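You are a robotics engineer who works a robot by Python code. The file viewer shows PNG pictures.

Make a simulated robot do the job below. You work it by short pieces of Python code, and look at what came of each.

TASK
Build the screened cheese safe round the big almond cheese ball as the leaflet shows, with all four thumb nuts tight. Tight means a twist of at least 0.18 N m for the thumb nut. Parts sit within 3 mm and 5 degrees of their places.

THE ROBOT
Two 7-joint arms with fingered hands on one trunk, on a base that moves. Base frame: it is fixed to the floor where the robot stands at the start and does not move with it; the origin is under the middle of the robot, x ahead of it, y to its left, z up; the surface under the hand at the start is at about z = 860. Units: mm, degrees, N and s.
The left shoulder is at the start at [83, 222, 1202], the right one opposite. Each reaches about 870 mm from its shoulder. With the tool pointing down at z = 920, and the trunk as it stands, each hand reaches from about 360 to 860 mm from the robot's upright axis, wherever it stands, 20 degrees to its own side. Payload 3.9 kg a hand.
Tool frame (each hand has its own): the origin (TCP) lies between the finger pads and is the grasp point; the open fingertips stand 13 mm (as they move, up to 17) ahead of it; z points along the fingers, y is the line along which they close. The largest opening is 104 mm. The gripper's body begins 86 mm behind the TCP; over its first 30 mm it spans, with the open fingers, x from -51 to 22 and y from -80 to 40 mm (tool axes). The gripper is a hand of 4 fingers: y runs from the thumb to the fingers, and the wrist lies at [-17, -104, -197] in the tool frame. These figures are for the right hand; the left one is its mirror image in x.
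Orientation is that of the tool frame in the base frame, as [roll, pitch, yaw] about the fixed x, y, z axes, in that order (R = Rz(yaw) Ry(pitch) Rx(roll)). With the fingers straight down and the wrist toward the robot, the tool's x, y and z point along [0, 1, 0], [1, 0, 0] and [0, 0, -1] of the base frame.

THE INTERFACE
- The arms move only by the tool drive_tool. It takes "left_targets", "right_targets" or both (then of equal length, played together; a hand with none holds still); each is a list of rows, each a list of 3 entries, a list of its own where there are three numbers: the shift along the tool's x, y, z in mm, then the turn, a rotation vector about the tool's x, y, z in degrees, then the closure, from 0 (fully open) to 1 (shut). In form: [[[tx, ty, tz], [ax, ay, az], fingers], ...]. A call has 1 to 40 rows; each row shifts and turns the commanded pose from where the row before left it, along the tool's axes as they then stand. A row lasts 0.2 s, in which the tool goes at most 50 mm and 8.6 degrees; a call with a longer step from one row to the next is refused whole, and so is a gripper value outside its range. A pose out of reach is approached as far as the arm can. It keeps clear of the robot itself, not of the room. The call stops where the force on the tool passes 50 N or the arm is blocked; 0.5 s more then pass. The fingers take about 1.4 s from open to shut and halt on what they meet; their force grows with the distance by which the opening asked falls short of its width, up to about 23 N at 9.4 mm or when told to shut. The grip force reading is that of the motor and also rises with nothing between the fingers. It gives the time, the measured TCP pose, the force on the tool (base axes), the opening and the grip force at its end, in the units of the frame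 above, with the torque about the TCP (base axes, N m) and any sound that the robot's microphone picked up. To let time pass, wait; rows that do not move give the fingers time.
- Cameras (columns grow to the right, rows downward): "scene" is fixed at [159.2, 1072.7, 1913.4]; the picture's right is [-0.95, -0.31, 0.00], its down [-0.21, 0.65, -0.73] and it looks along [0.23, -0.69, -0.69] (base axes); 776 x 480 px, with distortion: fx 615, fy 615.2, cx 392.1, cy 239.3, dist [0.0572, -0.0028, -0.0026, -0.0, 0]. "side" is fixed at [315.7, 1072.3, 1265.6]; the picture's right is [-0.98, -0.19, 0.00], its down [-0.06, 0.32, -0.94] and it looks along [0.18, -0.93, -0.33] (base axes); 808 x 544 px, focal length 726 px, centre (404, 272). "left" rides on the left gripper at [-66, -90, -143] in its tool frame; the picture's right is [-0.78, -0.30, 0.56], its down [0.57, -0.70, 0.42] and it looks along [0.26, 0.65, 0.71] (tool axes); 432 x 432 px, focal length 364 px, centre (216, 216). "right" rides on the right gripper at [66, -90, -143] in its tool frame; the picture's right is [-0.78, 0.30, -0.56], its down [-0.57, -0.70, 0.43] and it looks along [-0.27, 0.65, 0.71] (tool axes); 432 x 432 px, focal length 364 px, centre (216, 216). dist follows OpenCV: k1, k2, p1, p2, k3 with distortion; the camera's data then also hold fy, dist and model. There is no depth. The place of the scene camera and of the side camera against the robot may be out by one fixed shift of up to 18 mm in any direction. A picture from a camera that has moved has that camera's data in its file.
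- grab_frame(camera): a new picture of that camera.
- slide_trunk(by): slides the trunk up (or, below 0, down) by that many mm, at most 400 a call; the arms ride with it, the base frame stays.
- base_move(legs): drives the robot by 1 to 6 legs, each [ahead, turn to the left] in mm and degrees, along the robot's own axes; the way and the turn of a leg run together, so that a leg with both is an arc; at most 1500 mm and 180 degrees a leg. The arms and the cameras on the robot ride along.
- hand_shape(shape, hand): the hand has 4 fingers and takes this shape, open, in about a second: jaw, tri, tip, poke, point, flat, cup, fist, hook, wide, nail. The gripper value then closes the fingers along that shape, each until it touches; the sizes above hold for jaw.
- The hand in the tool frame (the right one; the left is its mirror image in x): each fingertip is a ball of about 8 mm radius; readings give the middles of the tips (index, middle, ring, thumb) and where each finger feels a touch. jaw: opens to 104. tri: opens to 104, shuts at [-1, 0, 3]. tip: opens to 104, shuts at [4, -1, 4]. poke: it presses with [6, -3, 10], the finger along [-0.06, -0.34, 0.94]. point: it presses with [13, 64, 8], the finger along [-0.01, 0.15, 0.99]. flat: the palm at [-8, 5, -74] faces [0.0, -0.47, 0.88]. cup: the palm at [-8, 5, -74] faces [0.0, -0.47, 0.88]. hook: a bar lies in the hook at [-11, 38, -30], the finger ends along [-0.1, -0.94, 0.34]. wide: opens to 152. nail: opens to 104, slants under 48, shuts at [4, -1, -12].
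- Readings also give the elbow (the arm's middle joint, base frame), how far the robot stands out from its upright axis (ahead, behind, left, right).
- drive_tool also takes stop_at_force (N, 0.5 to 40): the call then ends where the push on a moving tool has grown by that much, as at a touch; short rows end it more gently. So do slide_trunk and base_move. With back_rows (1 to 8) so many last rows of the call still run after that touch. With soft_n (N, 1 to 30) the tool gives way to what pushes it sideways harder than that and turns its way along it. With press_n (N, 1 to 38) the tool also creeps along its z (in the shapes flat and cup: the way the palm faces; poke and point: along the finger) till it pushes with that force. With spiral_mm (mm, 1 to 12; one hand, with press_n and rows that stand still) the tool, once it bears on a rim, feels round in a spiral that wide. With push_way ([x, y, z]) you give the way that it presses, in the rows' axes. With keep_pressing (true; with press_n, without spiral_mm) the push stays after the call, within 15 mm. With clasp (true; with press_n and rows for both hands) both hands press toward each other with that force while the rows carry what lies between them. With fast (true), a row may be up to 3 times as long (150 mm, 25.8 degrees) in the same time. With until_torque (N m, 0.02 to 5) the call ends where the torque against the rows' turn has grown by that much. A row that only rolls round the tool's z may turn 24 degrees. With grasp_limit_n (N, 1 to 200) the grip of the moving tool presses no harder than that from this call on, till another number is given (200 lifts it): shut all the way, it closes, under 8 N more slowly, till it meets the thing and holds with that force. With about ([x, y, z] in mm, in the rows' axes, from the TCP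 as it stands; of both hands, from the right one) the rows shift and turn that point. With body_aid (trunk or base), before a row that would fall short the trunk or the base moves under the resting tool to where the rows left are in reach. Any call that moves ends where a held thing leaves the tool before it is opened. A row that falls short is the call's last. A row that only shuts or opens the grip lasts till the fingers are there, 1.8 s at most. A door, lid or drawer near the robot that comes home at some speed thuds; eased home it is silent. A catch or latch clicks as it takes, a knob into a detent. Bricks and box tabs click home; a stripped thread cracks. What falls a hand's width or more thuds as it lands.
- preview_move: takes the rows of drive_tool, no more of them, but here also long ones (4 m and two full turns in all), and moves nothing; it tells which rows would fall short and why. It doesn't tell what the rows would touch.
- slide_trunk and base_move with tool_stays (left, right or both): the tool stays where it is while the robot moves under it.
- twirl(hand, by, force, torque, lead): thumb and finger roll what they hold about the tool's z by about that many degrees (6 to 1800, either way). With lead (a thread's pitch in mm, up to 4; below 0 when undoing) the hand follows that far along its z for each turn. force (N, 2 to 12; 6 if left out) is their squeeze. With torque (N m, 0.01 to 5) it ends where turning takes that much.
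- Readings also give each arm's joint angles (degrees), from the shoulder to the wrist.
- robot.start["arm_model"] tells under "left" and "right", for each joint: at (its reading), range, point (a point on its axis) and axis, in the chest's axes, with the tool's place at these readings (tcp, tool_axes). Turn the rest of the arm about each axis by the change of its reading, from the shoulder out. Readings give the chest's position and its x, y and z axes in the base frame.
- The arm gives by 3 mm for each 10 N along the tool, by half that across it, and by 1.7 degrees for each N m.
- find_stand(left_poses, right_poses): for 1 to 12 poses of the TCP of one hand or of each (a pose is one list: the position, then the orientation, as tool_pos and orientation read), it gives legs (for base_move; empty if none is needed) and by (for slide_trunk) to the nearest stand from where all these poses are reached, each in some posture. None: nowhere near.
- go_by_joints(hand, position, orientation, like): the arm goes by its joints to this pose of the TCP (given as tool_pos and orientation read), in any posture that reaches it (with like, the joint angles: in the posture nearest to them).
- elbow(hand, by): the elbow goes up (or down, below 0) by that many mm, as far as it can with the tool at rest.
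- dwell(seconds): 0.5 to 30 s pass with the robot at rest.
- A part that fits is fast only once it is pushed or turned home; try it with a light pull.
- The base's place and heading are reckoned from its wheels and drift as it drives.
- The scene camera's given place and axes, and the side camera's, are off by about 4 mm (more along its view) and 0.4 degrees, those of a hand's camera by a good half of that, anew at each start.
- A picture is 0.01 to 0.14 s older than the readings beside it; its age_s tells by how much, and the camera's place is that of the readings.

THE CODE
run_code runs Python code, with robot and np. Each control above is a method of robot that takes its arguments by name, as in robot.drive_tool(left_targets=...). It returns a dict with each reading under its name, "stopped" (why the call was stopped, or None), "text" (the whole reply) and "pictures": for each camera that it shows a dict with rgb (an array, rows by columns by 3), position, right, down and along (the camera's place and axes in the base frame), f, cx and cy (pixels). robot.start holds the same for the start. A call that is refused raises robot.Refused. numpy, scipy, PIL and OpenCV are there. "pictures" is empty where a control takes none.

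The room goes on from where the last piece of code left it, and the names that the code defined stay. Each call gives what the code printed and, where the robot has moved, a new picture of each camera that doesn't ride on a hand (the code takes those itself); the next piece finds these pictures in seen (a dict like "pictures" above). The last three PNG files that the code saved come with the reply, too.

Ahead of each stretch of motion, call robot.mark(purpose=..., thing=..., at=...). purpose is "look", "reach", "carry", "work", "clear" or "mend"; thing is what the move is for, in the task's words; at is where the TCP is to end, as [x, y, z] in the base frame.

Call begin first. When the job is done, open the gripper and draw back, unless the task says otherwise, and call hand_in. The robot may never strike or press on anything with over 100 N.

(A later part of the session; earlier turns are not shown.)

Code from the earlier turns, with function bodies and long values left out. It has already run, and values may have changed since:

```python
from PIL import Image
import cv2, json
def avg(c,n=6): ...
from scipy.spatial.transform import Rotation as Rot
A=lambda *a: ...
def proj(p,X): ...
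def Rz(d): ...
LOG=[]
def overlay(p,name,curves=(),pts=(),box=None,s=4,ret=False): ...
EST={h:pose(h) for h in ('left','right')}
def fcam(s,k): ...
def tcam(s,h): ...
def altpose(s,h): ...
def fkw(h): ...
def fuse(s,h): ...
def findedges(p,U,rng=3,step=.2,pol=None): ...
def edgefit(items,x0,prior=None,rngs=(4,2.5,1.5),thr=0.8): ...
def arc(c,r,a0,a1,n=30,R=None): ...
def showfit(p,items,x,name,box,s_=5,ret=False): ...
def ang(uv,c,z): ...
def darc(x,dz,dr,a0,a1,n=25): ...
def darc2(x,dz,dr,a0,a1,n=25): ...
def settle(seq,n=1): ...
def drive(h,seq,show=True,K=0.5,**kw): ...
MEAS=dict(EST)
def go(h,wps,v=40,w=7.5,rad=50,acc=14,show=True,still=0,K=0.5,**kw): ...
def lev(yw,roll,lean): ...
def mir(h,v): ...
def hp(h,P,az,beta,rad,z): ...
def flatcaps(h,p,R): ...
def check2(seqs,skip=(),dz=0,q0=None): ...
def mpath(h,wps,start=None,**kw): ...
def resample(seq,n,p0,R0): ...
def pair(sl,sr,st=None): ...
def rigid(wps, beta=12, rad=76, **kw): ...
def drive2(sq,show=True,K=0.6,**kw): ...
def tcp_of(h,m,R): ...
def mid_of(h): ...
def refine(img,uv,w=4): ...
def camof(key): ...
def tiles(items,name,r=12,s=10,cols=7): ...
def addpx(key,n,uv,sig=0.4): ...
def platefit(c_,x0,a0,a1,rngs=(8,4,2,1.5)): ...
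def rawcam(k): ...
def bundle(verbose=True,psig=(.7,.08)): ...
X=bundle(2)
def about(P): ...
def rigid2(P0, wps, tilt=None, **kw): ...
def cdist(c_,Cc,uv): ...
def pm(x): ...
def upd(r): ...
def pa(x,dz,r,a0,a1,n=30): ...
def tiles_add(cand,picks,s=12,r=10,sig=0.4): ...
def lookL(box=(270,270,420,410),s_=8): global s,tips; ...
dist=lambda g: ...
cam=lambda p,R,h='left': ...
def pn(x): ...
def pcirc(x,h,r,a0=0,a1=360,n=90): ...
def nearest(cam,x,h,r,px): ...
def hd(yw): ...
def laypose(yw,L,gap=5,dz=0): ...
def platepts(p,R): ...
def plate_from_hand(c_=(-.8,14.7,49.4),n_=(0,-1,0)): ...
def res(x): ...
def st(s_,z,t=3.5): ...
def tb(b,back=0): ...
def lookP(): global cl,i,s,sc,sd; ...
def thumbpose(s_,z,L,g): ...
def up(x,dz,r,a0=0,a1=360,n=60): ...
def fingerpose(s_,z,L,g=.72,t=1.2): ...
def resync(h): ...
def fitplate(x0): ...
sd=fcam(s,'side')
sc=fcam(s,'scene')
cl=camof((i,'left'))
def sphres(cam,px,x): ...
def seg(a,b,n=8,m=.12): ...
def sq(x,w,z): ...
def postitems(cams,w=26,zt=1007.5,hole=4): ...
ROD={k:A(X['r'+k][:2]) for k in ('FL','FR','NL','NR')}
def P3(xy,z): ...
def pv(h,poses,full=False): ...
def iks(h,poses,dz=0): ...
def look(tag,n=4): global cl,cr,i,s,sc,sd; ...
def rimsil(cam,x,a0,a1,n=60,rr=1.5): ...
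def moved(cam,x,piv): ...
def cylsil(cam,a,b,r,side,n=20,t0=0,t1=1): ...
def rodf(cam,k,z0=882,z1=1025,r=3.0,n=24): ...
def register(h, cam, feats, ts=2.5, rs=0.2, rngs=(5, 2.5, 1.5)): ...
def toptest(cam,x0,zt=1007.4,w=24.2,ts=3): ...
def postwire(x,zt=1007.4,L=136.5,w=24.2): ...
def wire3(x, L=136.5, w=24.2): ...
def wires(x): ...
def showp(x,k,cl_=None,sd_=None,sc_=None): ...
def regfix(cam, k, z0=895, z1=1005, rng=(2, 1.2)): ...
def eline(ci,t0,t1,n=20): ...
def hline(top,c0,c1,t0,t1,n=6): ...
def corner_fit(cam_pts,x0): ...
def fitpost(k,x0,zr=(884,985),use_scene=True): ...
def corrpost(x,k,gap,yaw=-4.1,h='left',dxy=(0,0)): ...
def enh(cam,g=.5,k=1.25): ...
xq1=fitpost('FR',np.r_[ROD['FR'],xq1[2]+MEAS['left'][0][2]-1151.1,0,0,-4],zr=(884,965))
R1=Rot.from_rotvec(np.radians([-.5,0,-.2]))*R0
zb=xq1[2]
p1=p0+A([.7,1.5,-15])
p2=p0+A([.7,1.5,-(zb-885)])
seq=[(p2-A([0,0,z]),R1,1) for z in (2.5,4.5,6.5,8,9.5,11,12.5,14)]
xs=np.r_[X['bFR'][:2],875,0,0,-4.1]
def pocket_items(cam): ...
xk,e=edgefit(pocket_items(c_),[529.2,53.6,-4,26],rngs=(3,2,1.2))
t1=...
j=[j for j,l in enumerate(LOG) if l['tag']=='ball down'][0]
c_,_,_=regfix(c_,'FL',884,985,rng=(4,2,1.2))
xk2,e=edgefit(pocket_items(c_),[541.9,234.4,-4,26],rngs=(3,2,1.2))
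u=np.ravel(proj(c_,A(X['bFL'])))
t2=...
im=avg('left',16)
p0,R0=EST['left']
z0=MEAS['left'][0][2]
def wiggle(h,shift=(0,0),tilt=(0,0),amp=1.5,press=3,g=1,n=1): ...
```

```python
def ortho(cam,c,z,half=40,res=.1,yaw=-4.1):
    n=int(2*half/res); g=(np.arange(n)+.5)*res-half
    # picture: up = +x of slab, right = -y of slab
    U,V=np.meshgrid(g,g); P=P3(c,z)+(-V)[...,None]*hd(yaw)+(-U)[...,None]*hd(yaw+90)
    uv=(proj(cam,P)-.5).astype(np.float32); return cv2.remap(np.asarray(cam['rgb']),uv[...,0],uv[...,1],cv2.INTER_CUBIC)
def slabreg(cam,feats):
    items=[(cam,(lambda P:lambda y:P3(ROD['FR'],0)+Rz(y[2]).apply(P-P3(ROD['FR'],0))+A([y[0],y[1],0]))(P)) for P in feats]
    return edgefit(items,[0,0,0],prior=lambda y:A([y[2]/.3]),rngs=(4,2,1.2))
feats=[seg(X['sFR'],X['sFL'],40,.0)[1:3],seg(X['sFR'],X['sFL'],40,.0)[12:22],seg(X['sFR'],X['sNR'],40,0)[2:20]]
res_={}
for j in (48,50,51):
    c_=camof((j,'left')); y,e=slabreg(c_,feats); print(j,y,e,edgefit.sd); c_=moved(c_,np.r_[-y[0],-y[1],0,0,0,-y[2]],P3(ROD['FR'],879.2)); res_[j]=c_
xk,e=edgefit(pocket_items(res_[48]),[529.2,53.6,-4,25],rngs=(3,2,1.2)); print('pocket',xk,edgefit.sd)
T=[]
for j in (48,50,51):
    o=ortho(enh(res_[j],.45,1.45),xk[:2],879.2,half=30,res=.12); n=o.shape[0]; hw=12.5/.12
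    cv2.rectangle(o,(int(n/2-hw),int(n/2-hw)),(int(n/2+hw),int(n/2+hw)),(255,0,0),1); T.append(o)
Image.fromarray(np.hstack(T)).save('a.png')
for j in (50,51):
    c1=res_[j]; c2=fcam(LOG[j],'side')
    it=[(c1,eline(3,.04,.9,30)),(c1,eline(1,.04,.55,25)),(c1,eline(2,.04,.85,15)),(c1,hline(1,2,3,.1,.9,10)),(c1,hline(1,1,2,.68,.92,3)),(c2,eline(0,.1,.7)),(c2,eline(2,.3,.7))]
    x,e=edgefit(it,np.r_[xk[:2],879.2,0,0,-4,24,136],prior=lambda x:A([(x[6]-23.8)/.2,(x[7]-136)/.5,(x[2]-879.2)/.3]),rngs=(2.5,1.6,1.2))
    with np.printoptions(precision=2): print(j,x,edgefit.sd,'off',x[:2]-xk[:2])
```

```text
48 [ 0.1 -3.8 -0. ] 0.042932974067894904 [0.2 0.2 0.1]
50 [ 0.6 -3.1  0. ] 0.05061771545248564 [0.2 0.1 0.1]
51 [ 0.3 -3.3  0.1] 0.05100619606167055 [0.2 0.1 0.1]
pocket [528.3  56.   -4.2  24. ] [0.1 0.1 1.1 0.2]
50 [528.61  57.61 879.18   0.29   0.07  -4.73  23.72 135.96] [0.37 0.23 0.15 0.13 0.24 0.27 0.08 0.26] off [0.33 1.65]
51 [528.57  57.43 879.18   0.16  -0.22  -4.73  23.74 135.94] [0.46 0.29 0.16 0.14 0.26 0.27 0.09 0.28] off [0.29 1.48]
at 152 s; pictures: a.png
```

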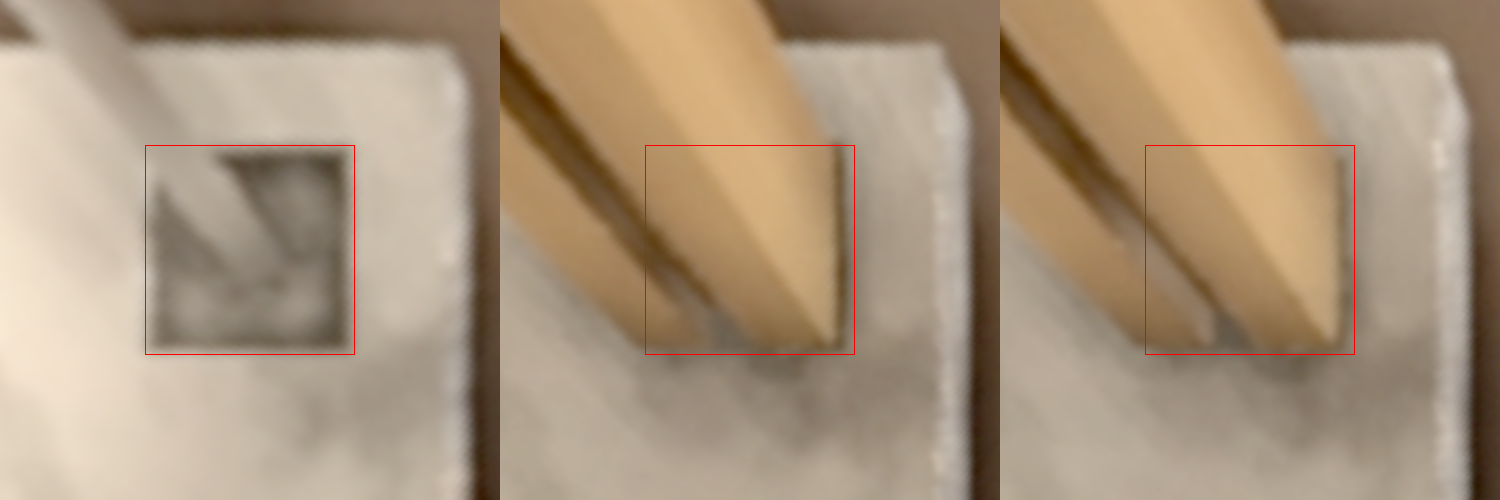

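```python
p0,R0=EST['left']
r=drive('left',settle([(p0+A([.5,0,1]),R0,1),(p0+A([.8,0,1.8]),R0,1)],1),K=0)
def footcheck(k,feats,xk,z=880.5):
    look('foot',8); c_=cl; y,e=slabreg(c_,feats); c1=moved(c_,np.r_[-y[0],-y[1],0,0,0,-y[2]],P3(ROD['FR'],879.2)); c2=sd
    it=[(c1,eline(3,.04,.9,30)),(c1,eline(1,.04,.55,25)),(c1,eline(2,.04,.85,15)),(c1,hline(1,2,3,.1,.9,10)),(c1,hline(1,1,2,.68,.92,3)),(c2,eline(0,.1,.7)),(c2,eline(2,.3,.7))]
    x,e=edgefit(it,np.r_[xk[:2],z,0,0,-4,24,136],prior=lambda x:A([(x[6]-23.8)/.2,(x[7]-136)/.5,(x[2]-z)/.3]),rngs=(2.5,1.6,1.2))
    with np.printoptions(precision=2): print(y,x,'off',x[:2]-xk[:2])
    o=ortho(enh(c1,.45,1.45),xk[:2],879.2,half=30,res=.1); n=o.shape[0]; hw=12.5/.1
    cv2.rectangle(o,(int(n/2-hw),int(n/2-hw)),(int(n/2+hw),int(n/2+hw)),(255,0,0),1); Image.fromarray(o).save('b.png'); return x
x=footcheck('FR',feats,xk)
overlay(sd,'a.png',wires(xs),box=(360,170,440,300),s=7)
```

```text
t 152.9 stopped: None
  left [527.2, 53.1, 992.5] [179.7, -2.3, 84.1] F [3.1, 0.0, 0.0] T [0.01, -0.01, 0.0] w 17.2 g 19.5 el [198.2, 325.5, 1278.7] q [48.1, 14.2, -85.1, 80.1, 12.1, -56.2, 71.2]
    left_touch : [[-8.6, 11.2, 2.9], [10.6, 10.3, 3.3], None, [0.4, -11.5, 0.4]]
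    left joints allow a turn about the tool's z of : [50.0, -60.0]
  fused [528.07  53.12 992.94] meas-target [-0.84 -0.07 -1.64] [-0.05  0.07 -0.  ] rows 3
[ 0.14 -3.28  0.06] [528.58  57.27 880.45   0.31  -0.5   -4.65  23.68 135.75] off [0.31 1.31]
at 153 s; pictures: scene, side, b.png, a.png
```

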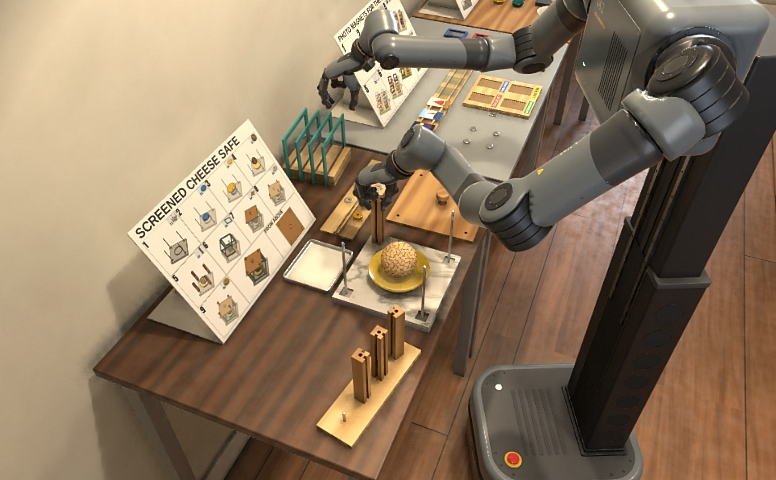

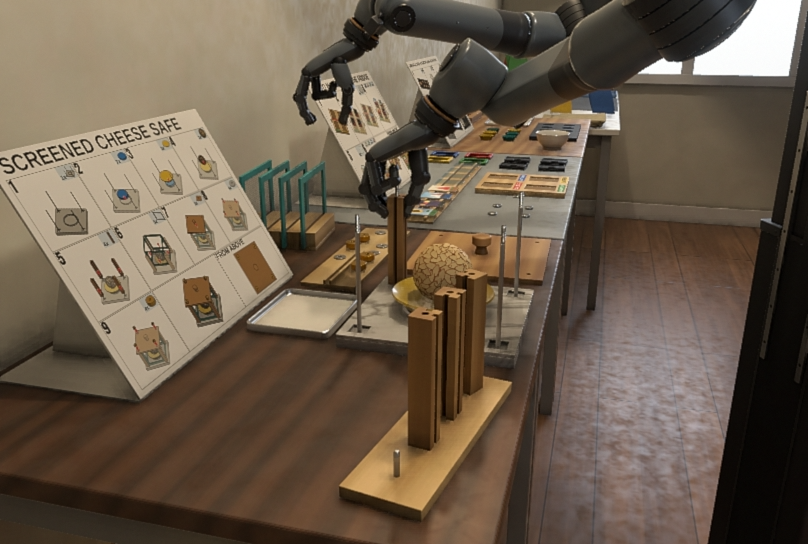

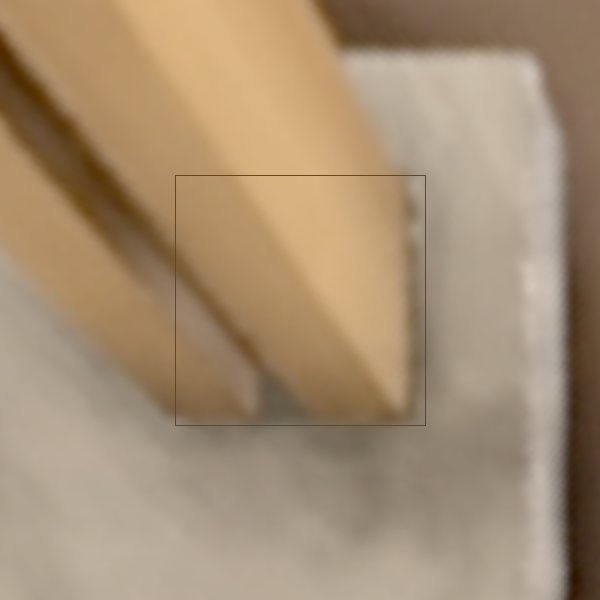

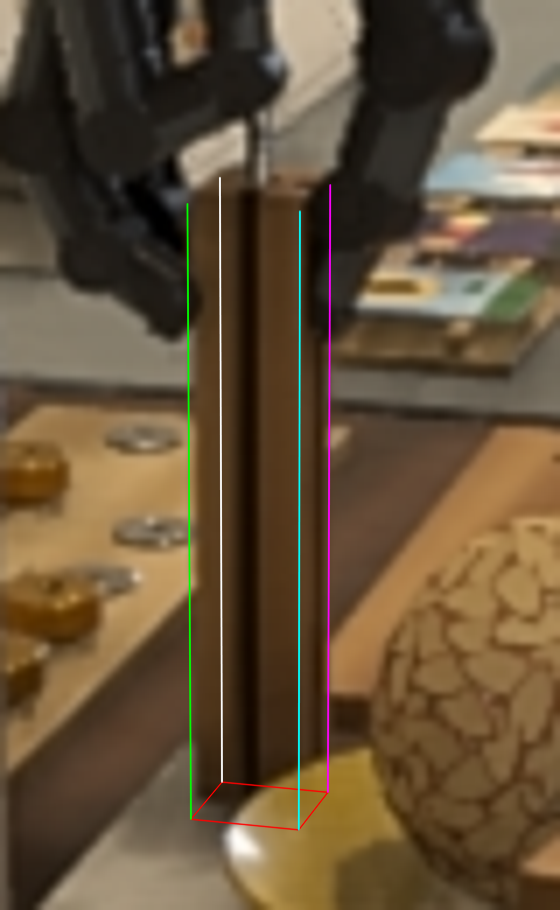

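```python
p0,R0=EST['left']; R1=Rot.from_rotvec(np.radians([-.5,0,.3]))*R0
r=drive('left',settle([(p0+A([.6,0,.8]),R1,1),(p0+A([1.1,0,1.5]),R1,1)],2),K=0)
x=footcheck('FR',feats,xk,880.5)
```

```text
t 153.8 stopped: None
  left [528.7, 53.4, 995.5] [180.0, -1.7, 84.1] F [0.3, -0.7, -0.3] T [0.03, 0.02, 0.01] w 17.1 g 20.1 el [198.1, 327.2, 1275.7] q [48.1, 14.5, -84.7, 80.4, 12.8, -55.9, 70.8]
    left_mean force : [0.12, 0.13, -0.83]
    left_touch : [[-7.2, 10.4, 2.6], [11.4, 10.9, 3.2], None, [-0.2, -12.4, 0.1]]
    right_mean force : [0.16, 0.0, 0.28]
    left joints allow a turn about the tool's z of : [50.0, -60.0]
  fused [528.32  53.38 995.32] meas-target [-1.69  0.18 -0.76] [-0.17  0.43 -0.34] rows 4
[-0.04 -3.11  0.05] [527.78  55.95 880.5   -0.63   0.49  -4.62  23.68 136.  ] off [-0.49 -0.01]
at 154 s; pictures: scene, side, b.png
```

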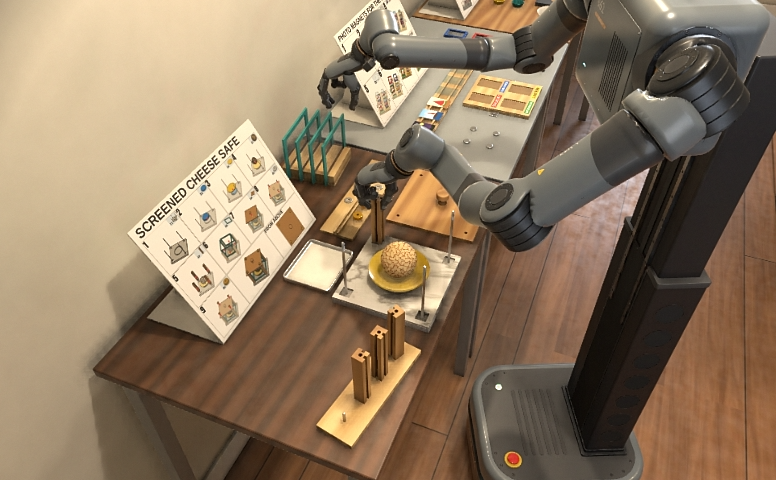

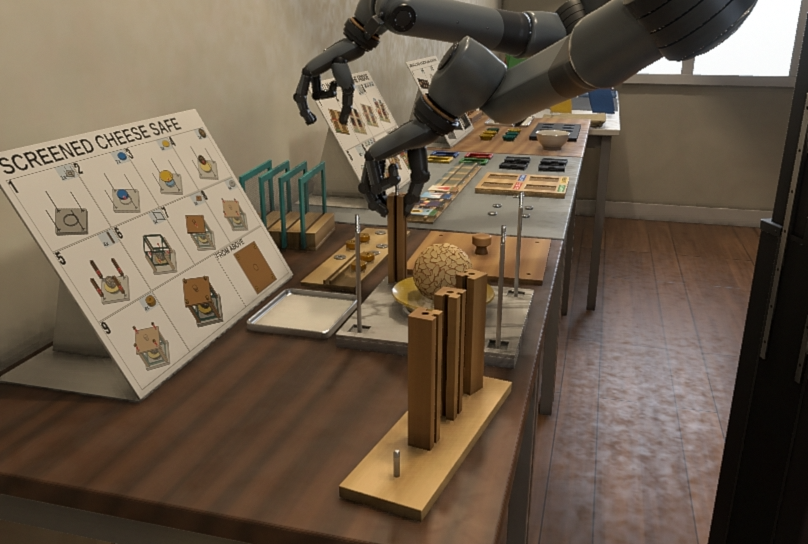

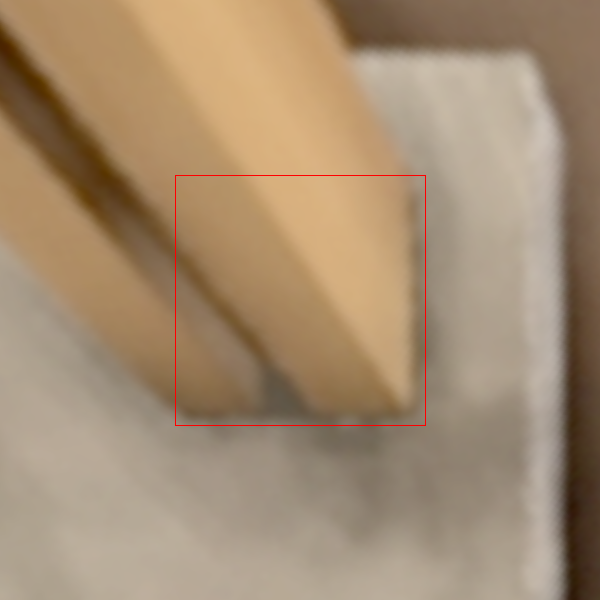

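```python
p0,R0=EST['left']
seq=[(p0+A([-.5*min(1,z/3),0,-z]),R0,1) for z in (1.5,3,4.2,5.4,6.6,7.8,9,10.2,11.4)]
r=drive('left',seq,K=0,stop_at_force=5)
x=footcheck('FR',feats,xk,879.2)
overlay(sd,'a.png',wires(xs),box=(360,170,440,300),s=7)
```

```text
t 155.4 stopped: stopped in row 5 (left hand): the force on the tool changed by as much as was asked; the commanded pose now lies on the row's line, as far along as the tool got
  left [529.1, 53.1, 992.3] [180.0, -1.7, 84.1] F [-0.2, 0.6, 1.2] T [-0.02, -0.01, 0.0] w 17.1 g 20.1 el [198.8, 327.0, 1276.7] q [48.0, 14.1, -84.7, 79.8, 12.7, -55.7, 70.8]
    left_touch : [[-8.2, 9.8, 3.0], [10.3, 9.5, 3.0], None, [-0.3, -12.2, -0.6]]
    left joints allow a turn about the tool's z of : [50.0, -60.0]
    stopped in row 5 (left hand) : the force on the tool changed by as much as was asked; the commanded pose now lies on the row's line, as far along as the tool got
  fused [529.36  52.86 992.89] meas-target [-0.15 -0.34  8.22] [-0.17  0.39 -0.33] rows 9
[ 0.81 -3.05  0.06] [528.58  56.44 879.18  -0.06   0.05  -4.7   23.76 135.94] off [0.3  0.48]
at 155 s; pictures: scene, side, b.png, a.png
```

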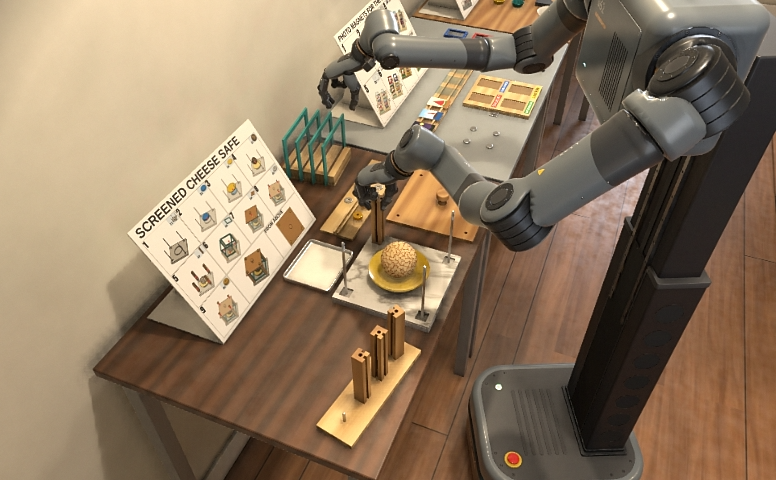

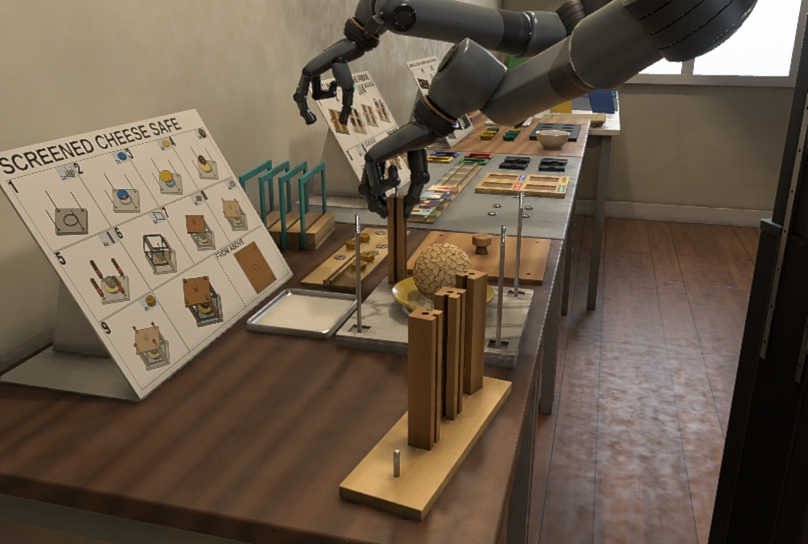

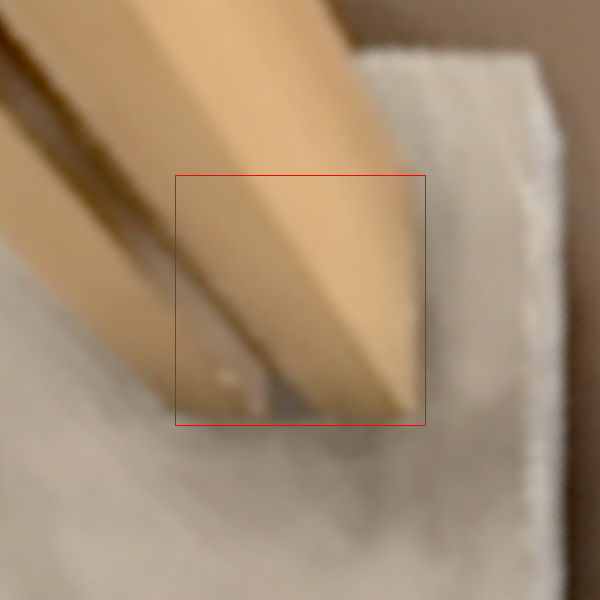

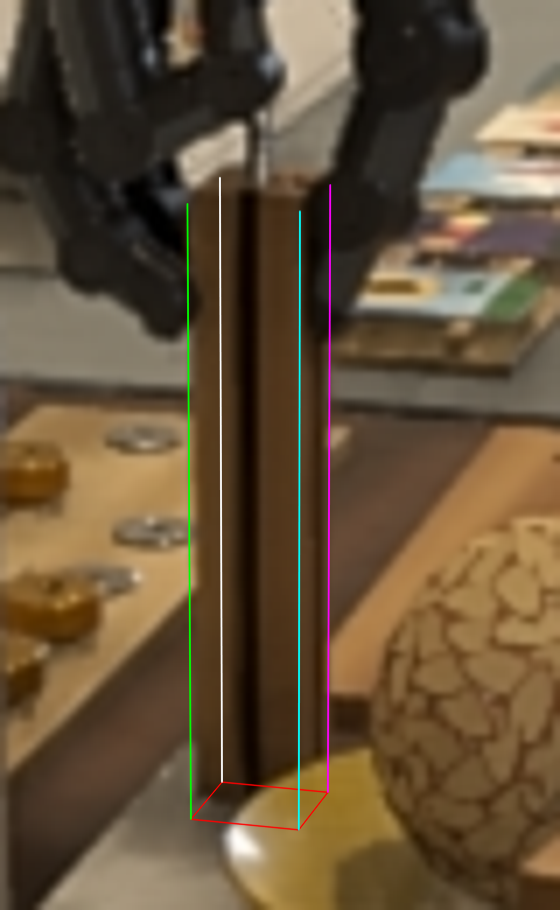

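```python
z0=MEAS['left'][0][2]
p0,R0=EST['left']
seq=[(p0,Rz(y)*R0,1) for y in (0,0,.8,1.6,2.4,1.4,.4,-.6,-1.6,-.6,.4,.4,.4)]
r=drive('left',seq,press_n=10,push_way=R0.inv().apply([0,0,-1]).tolist()); print('sank',z0-MEAS['left'][0][2])
x=footcheck('FR',feats,xk,879.2)
overlay(sd,'a.png',wires(xs),box=(360,170,440,300),s=7)
```

```text
t 158.1 stopped: None
  left [529.0, 52.9, 991.9] [179.6, -1.8, 84.6] F [1.3, 0.2, 8.9] T [0.04, -0.06, -0.02] w 17.2 g 20.3 el [199.0, 321.4, 1279.3] q [47.5, 13.7, -84.5, 79.4, 11.7, -55.9, 71.1]
    left_mean force : [0.39, 1.72, 9.38]
    left_touch : [[-7.4, 10.6, 3.2], [11.3, 10.2, 3.0], None, [0.4, -11.9, -0.4]]
    right_mean force : [0.01, -0.18, -0.62]
    left joints allow a turn about the tool's z of : [50.0, -50.0]
  fused [528.93  52.76 992.09] meas-target [-0.43 -0.1  -0.8 ] [ 0.06 -0.39  0.06] rows 13
sank 0.800852536813295
[ 0.5  -3.01  0.08] [528.52  56.42 879.18   0.08  -0.25  -4.18  23.73 135.94] off [0.24 0.46]
at 158 s; pictures: scene, side, b.png, a.png
```

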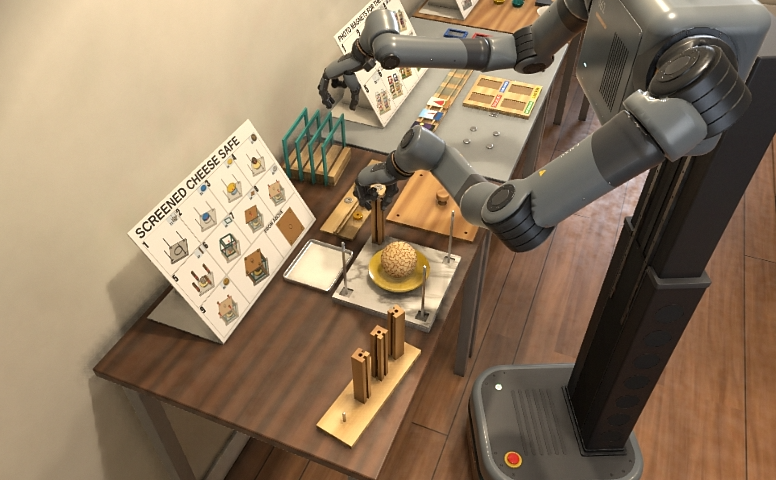

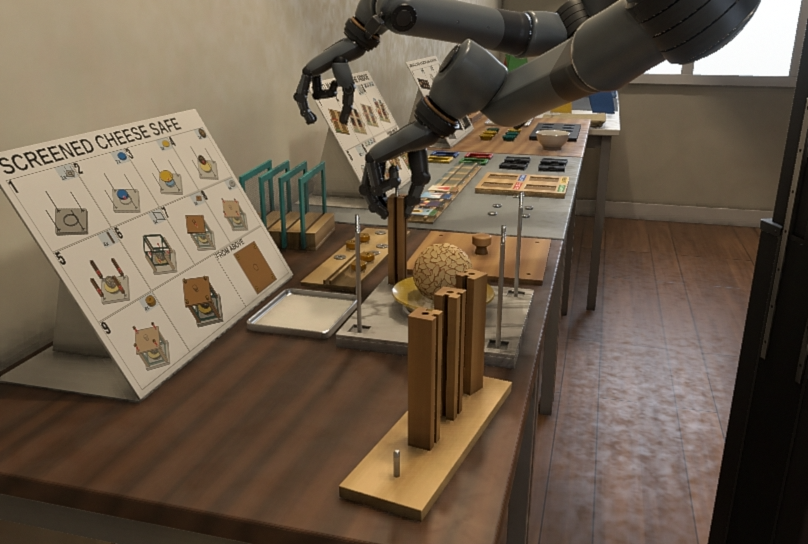

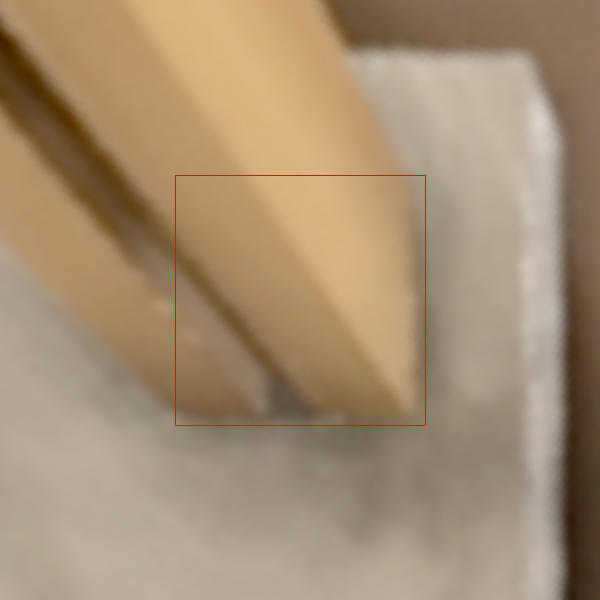

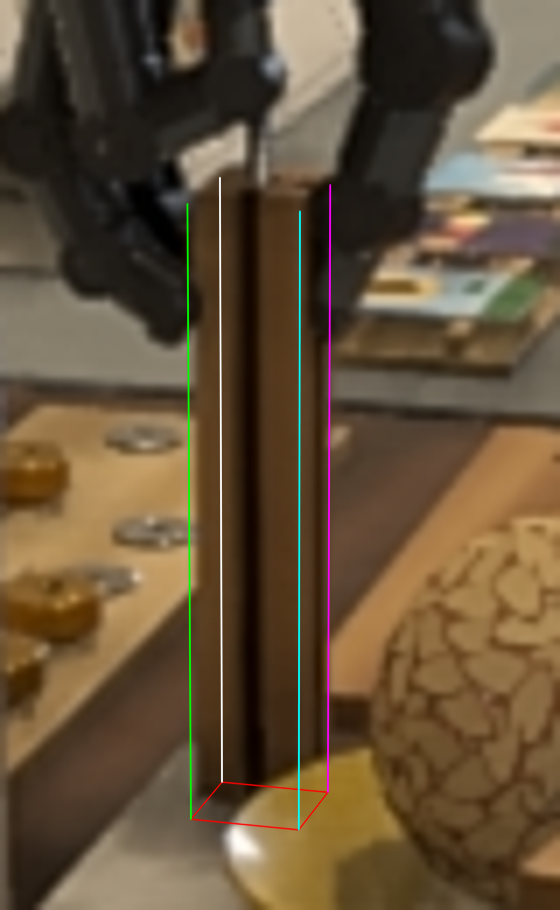

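```python
import matplotlib; matplotlib.use('Agg'); import matplotlib.pyplot as plt
```

```text
Traceback (most recent call last):
  File "code105", line 2, in <module>
    import matplotlib; matplotlib.use('Agg'); import matplotlib.pyplot as plt
    ^^^^^^^^^^^^^^^^^
ModuleNotFoundError: No module named 'matplotlib'
at 158 s; pictures: none, as the robot has not moved
```

```python
def plot(curves,name=None,W=1100,H=500,xr=None,yr=None,xt=1):
    im=np.full((H,W,3),255,np.uint8); xr=xr or (min(c[0].min() for c in curves),max(c[0].max() for c in curves)); yr=yr or (min(c[1].min() for c in curves),max(c[1].max() for c in curves))
    fx=lambda x:(x-xr[0])/(xr[1]-xr[0])*(W-1); fy=lambda y:(H-20)-(y-yr[0])/(yr[1]-yr[0])*(H-30)
    for t in np.arange(np.ceil(xr[0]/xt)*xt,xr[1],xt): cv2.line(im,(int(fx(t)),0),(int(fx(t)),H-18),(225,225,225),1); cv2.putText(im,'%g'%t,(int(fx(t))-8,H-4),0,.4,(0,0,0),1)
    cols=[(0,0,0),(255,0,0),(0,160,0),(0,0,255),(255,0,255),(0,190,190),(200,130,0)]
    for j,c in enumerate(curves): cv2.polylines(im,[np.round(np.c_[fx(c[0]),fy(c[1])]).astype(np.int32)],False,cols[j%7],2,cv2.LINE_AA); cv2.putText(im,str(c[2]) if len(c)>2 else '',(10,18+16*j),0,.5,cols[j%7],1)
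    if name: Image.fromarray(im).save(name)
    return im
print([(j,l['tag']) for j,l in enumerate(LOG)][-8:])
cy_=[];cx_=[];cl_=[]
for j in (48,50,51,53,54,55):
    c_=camof((j,'left')); y,e=slabreg(c_,feats); c_=moved(c_,np.r_[-y[0],-y[1],0,0,0,-y[2]],P3(ROD['FR'],879.2))
    o=(ortho(c_,xk[:2],879.2,half=30,res=.1)/255.)**2.2; g=(np.arange(600)+.5)*.1-30
    pr=o[250:390,:,2].mean(0); cy_.append((g[380:],pr[380:]/pr[460:490].mean(),j))
    pr=o[:,335:385,2].mean(1); cx_.append((g[370:480],pr[370:480]/pr[440:470].mean(),j))
Image.fromarray(np.vstack([plot(cy_,yr=(0,1.6)),plot(cx_,yr=(0,1.6))])).save('a.png')
```

```text
[(48, 'p1 aim'), (49, 'p1 in'), (50, 'p1 down'), (51, 'p1 wiggle'), (52, 'foot'), (53, 'foot'), (54, 'foot'), (55, 'foot')]
at 158 s; pictures: a.png
```

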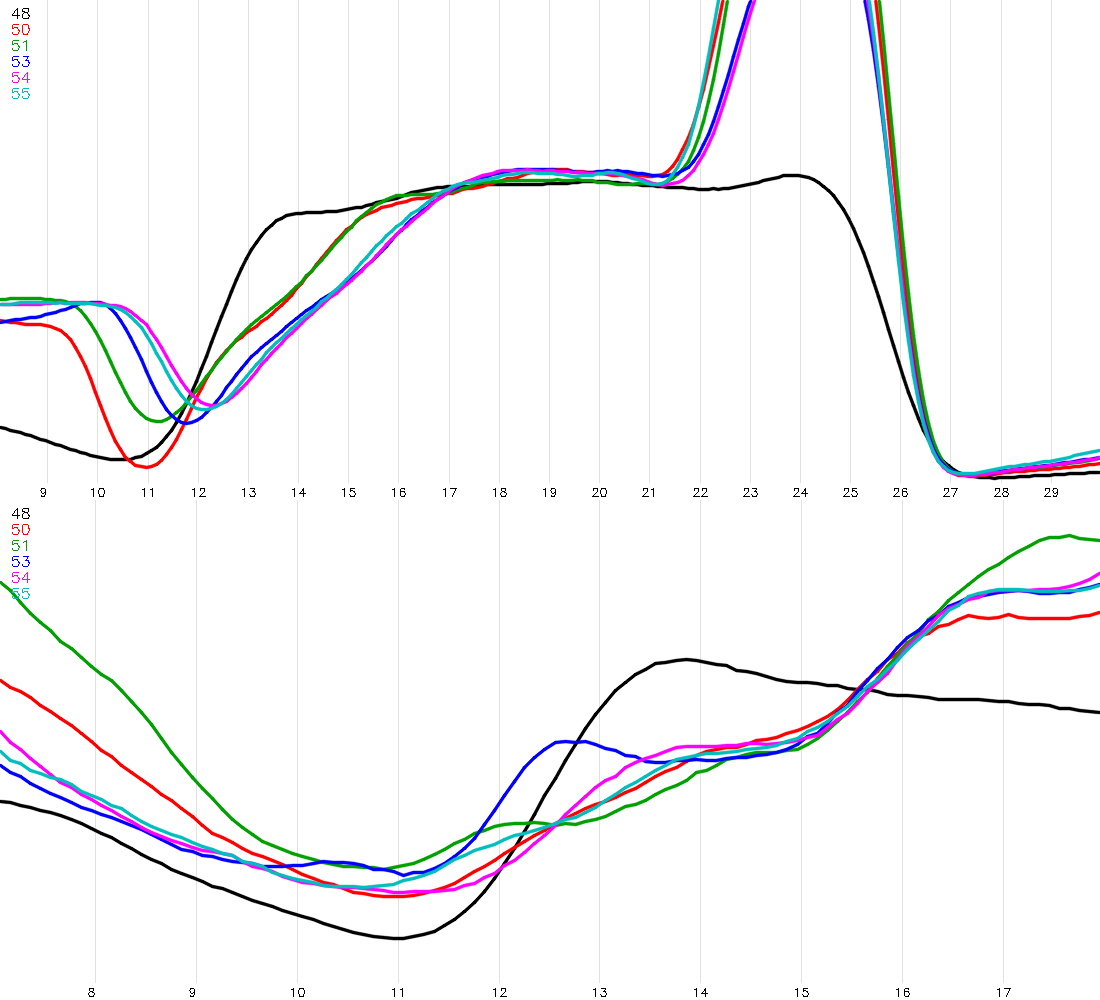

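```python
z0=992.9
p0,R0=EST['left']; seq=[]
ys=(0,0,0,1.2,0,-1.2,0,1.2,0,-1.2,0,0,0,0)
for k,y in enumerate(ys,1):
    u=np.clip((k-2)/8,0,1); seq.append((p0+A([0,-2,0])*u,Rz(y)*Rot.from_rotvec(np.radians([-1.6*u,0,0]))*R0,1))
r=drive('left',seq,press_n=2,push_way=R0.inv().apply([0,0,-1]).tolist()); print('sank',z0-MEAS['left'][0][2])
x=footcheck('FR',feats,xk,879.2)
overlay(sd,'a.png',wires(xs),box=(360,170,440,300),s=7)
```

```text
t 161.1 stopped: None
  left [529.1, 52.8, 992.3] [179.5, -0.2, 84.8] F [2.1, 2.6, 0.5] T [0.03, -0.01, -0.05] w 17.3 g 20.0 el [193.1, 325.7, 1272.2] q [46.8, 14.4, -83.6, 80.0, 12.0, -55.0, 70.9]
    left_mean force : [2.1, 2.2, 1.08]
    left_touch : [[-7.8, 10.2, 3.1], [11.2, 9.5, 2.9], None, [-0.6, -12.2, -0.7]]
    right_mean force : [0.01, -0.19, 0.3]
    left joints allow a turn about the tool's z of : [50.0, -60.0]
  fused [528.64  52.61 992.38] meas-target [-0.3   1.85  0.29] [0.05 0.19 0.18] rows 14
sank 0.5206352206305382
[ 0.19 -3.11  0.13] [528.37  56.06 879.18  -0.09  -0.25  -3.61  23.72 135.94] off [0.09 0.1 ]
at 161 s; pictures: scene, side, b.png, a.png
```

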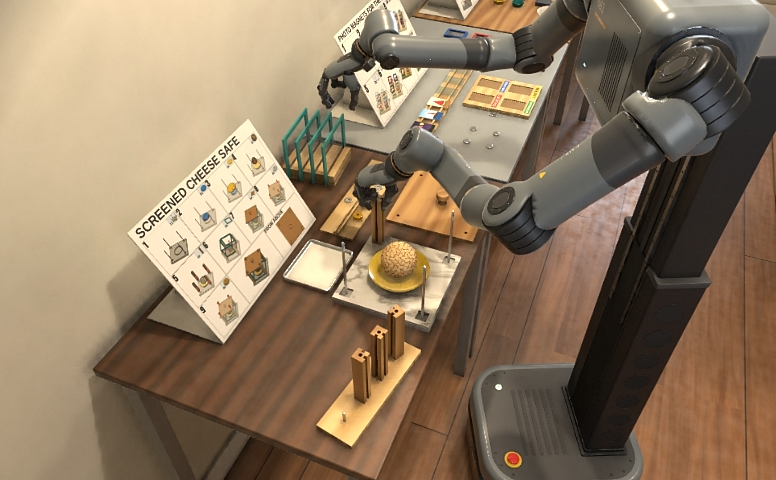

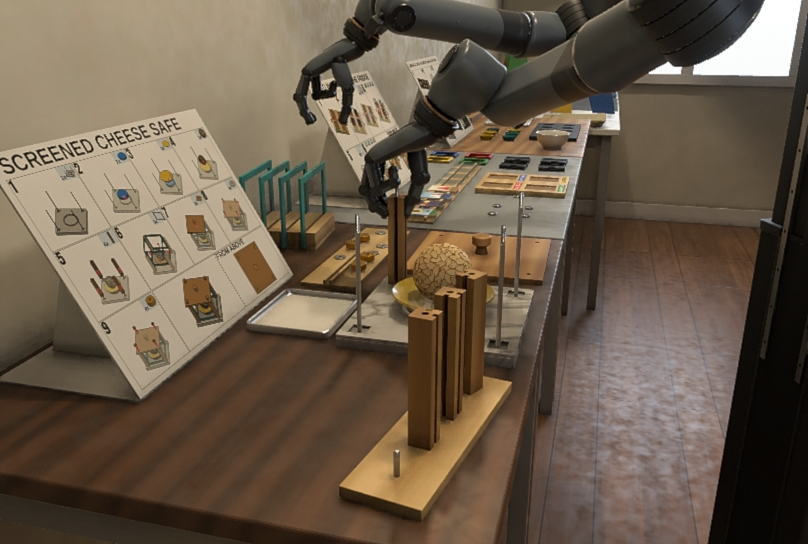

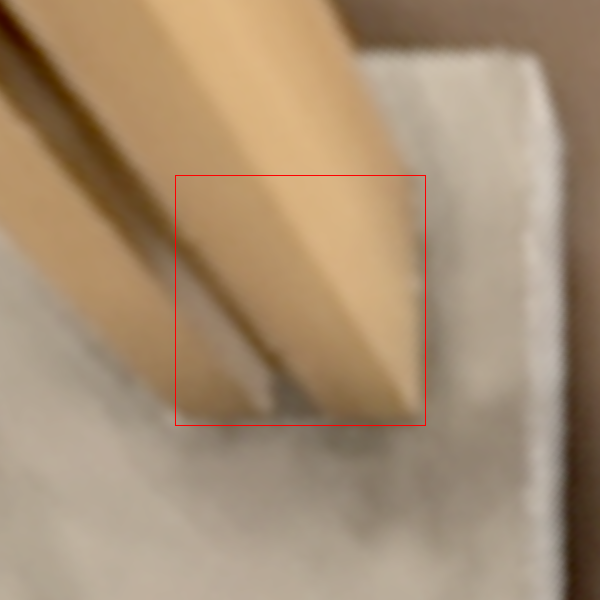

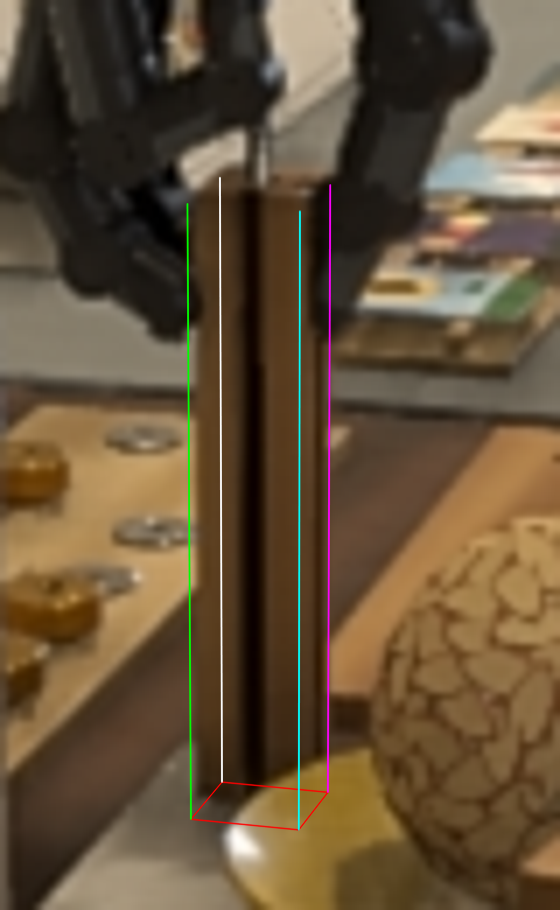

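```python
def latprof(cam,k,z0,z1,half=25,gam=2.2):
    c=A(X['b'+k]); v=c-cam['position']; u=np.cross([0,0,1],v); u/=np.linalg.norm(u)   # u: to the left in the picture
    t=np.arange(-half,half,.1); zs=np.linspace(z0,z1,20)
    P=P3(c,0)+t[None,:,None]*u+zs[:,None,None]*A([0,0,1]); uv=(proj(cam,P)-.5).astype(np.float32)
    im=(np.asarray(cam['rgb'])/255.).astype(np.float32)**gam
    return t,cv2.remap(im,uv[...,0],uv[...,1],cv2.INTER_CUBIC).mean(0),u
big=avg('side',16); sdn=dict(sd); sdn['rgb']=big['rgb']
o=[]
for z0,z1 in ((893,903),(955,975)):
    cv=[]
    for nm,c_ in (('bare',fcam(LOG[47],'side')),('first',fcam(LOG[50],'side')),('wig',fcam(LOG[51],'side')),('now',sdn)):
        t,pr,u=latprof(c_,'FR',z0,z1); cv.append((t,pr.mean(1),nm))
    o.append(plot(cv,xt=2))
print(u,'half silhouette',12*(abs(u@hd(-4.1))+abs(u@hd(85.9))))
Image.fromarray(np.vstack(o)).save('a.png')
```

```text
[ 1.   0.2 -0. ] half silhouette 14.80747431917025
at 161 s; pictures: a.png
```

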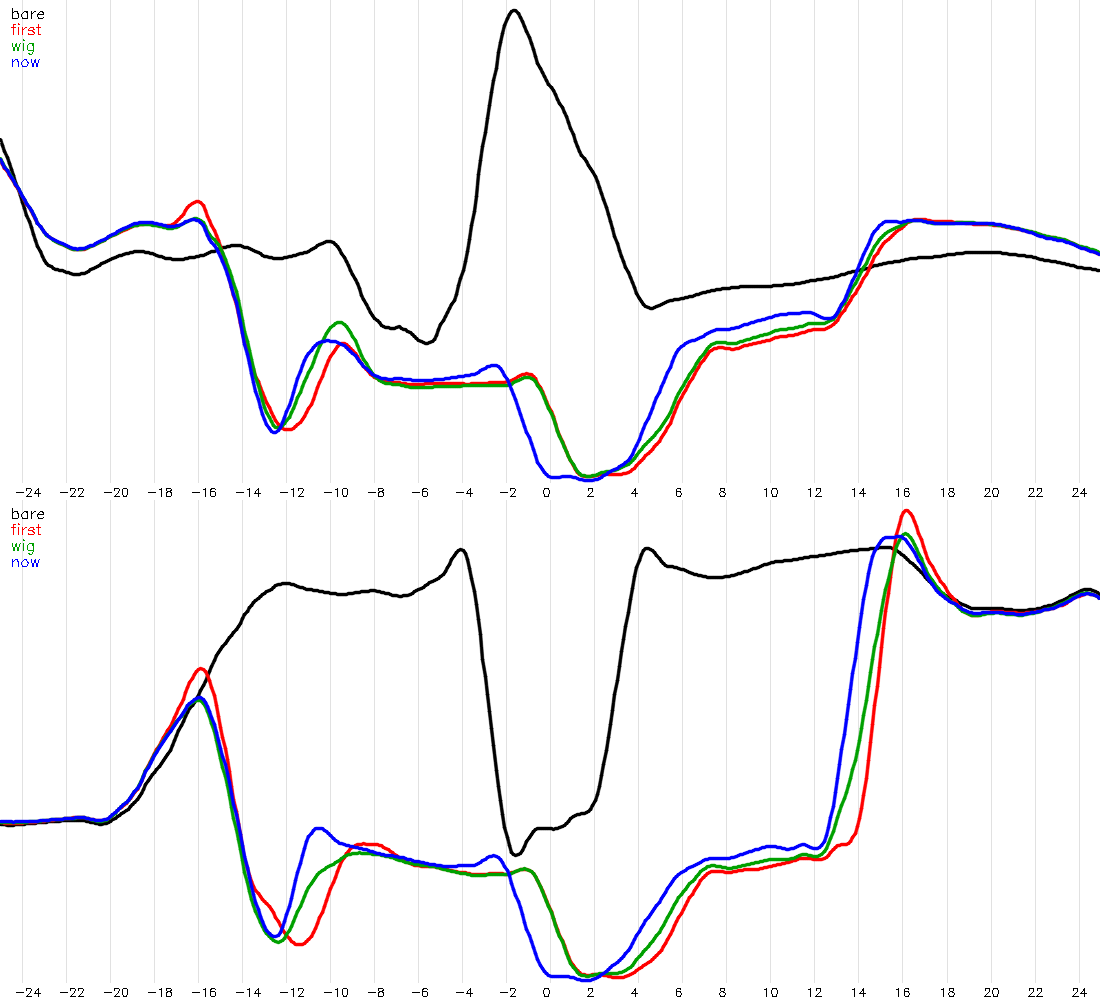

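```python
p0,R0=EST['left']; seq=[]
ys=(0,-.6,-1.8,-.6,.6,-.6,-1.8,-.6,.6,-.6,-1.8,-.6,-.6,-.6)
for k,y in enumerate(ys,1):
    u=np.clip(k/10,0,1); w=np.clip(k/3,0,1); seq.append((p0+A([3.5*u,.2*w,0]),Rz(y)*Rot.from_rotvec(np.radians([.6*w,-2.5*u,0]))*R0,1))
r=drive('left',seq,press_n=2,push_way=R0.inv().apply([0,0,-1]).tolist()); print('sank',z0-MEAS['left'][0][2])
x=footcheck('FR',feats,xk,879.2)
overlay(sd,'a.png',wires(xs),box=(360,170,440,300),s=7)
```

```text
t 164.1 stopped: None
  left [530.2, 52.7, 993.0] [177.3, -0.6, 84.0] F [-1.4, 3.1, 1.5] T [0.05, 0.11, 0.0] w 17.3 g 20.3 el [191.8, 326.4, 1268.9] q [45.8, 14.6, -83.7, 80.0, 8.3, -53.7, 71.9]
    left_mean force : [-1.33, 2.8, 1.37]
    left_touch : [[-8.1, 9.6, 2.4], [11.1, 9.7, 3.5], None, [0.7, -11.7, 0.9]]
    right_mean force : [-0.28, 0.08, 0.0]
    left joints allow a turn about the tool's z of : [50.0, -60.0]
  fused [529.87  52.5  993.17] meas-target [-2.27 -0.31  0.79] [-0.41  0.21 -0.17] rows 14
sank -38.16781117103096
[ 0.15 -2.93  0.06] [529.36  55.96 879.19  -0.16  -0.05  -4.64  23.76 135.97] off [1.09 0.  ]
at 164 s; pictures: scene, side, b.png, a.png
```

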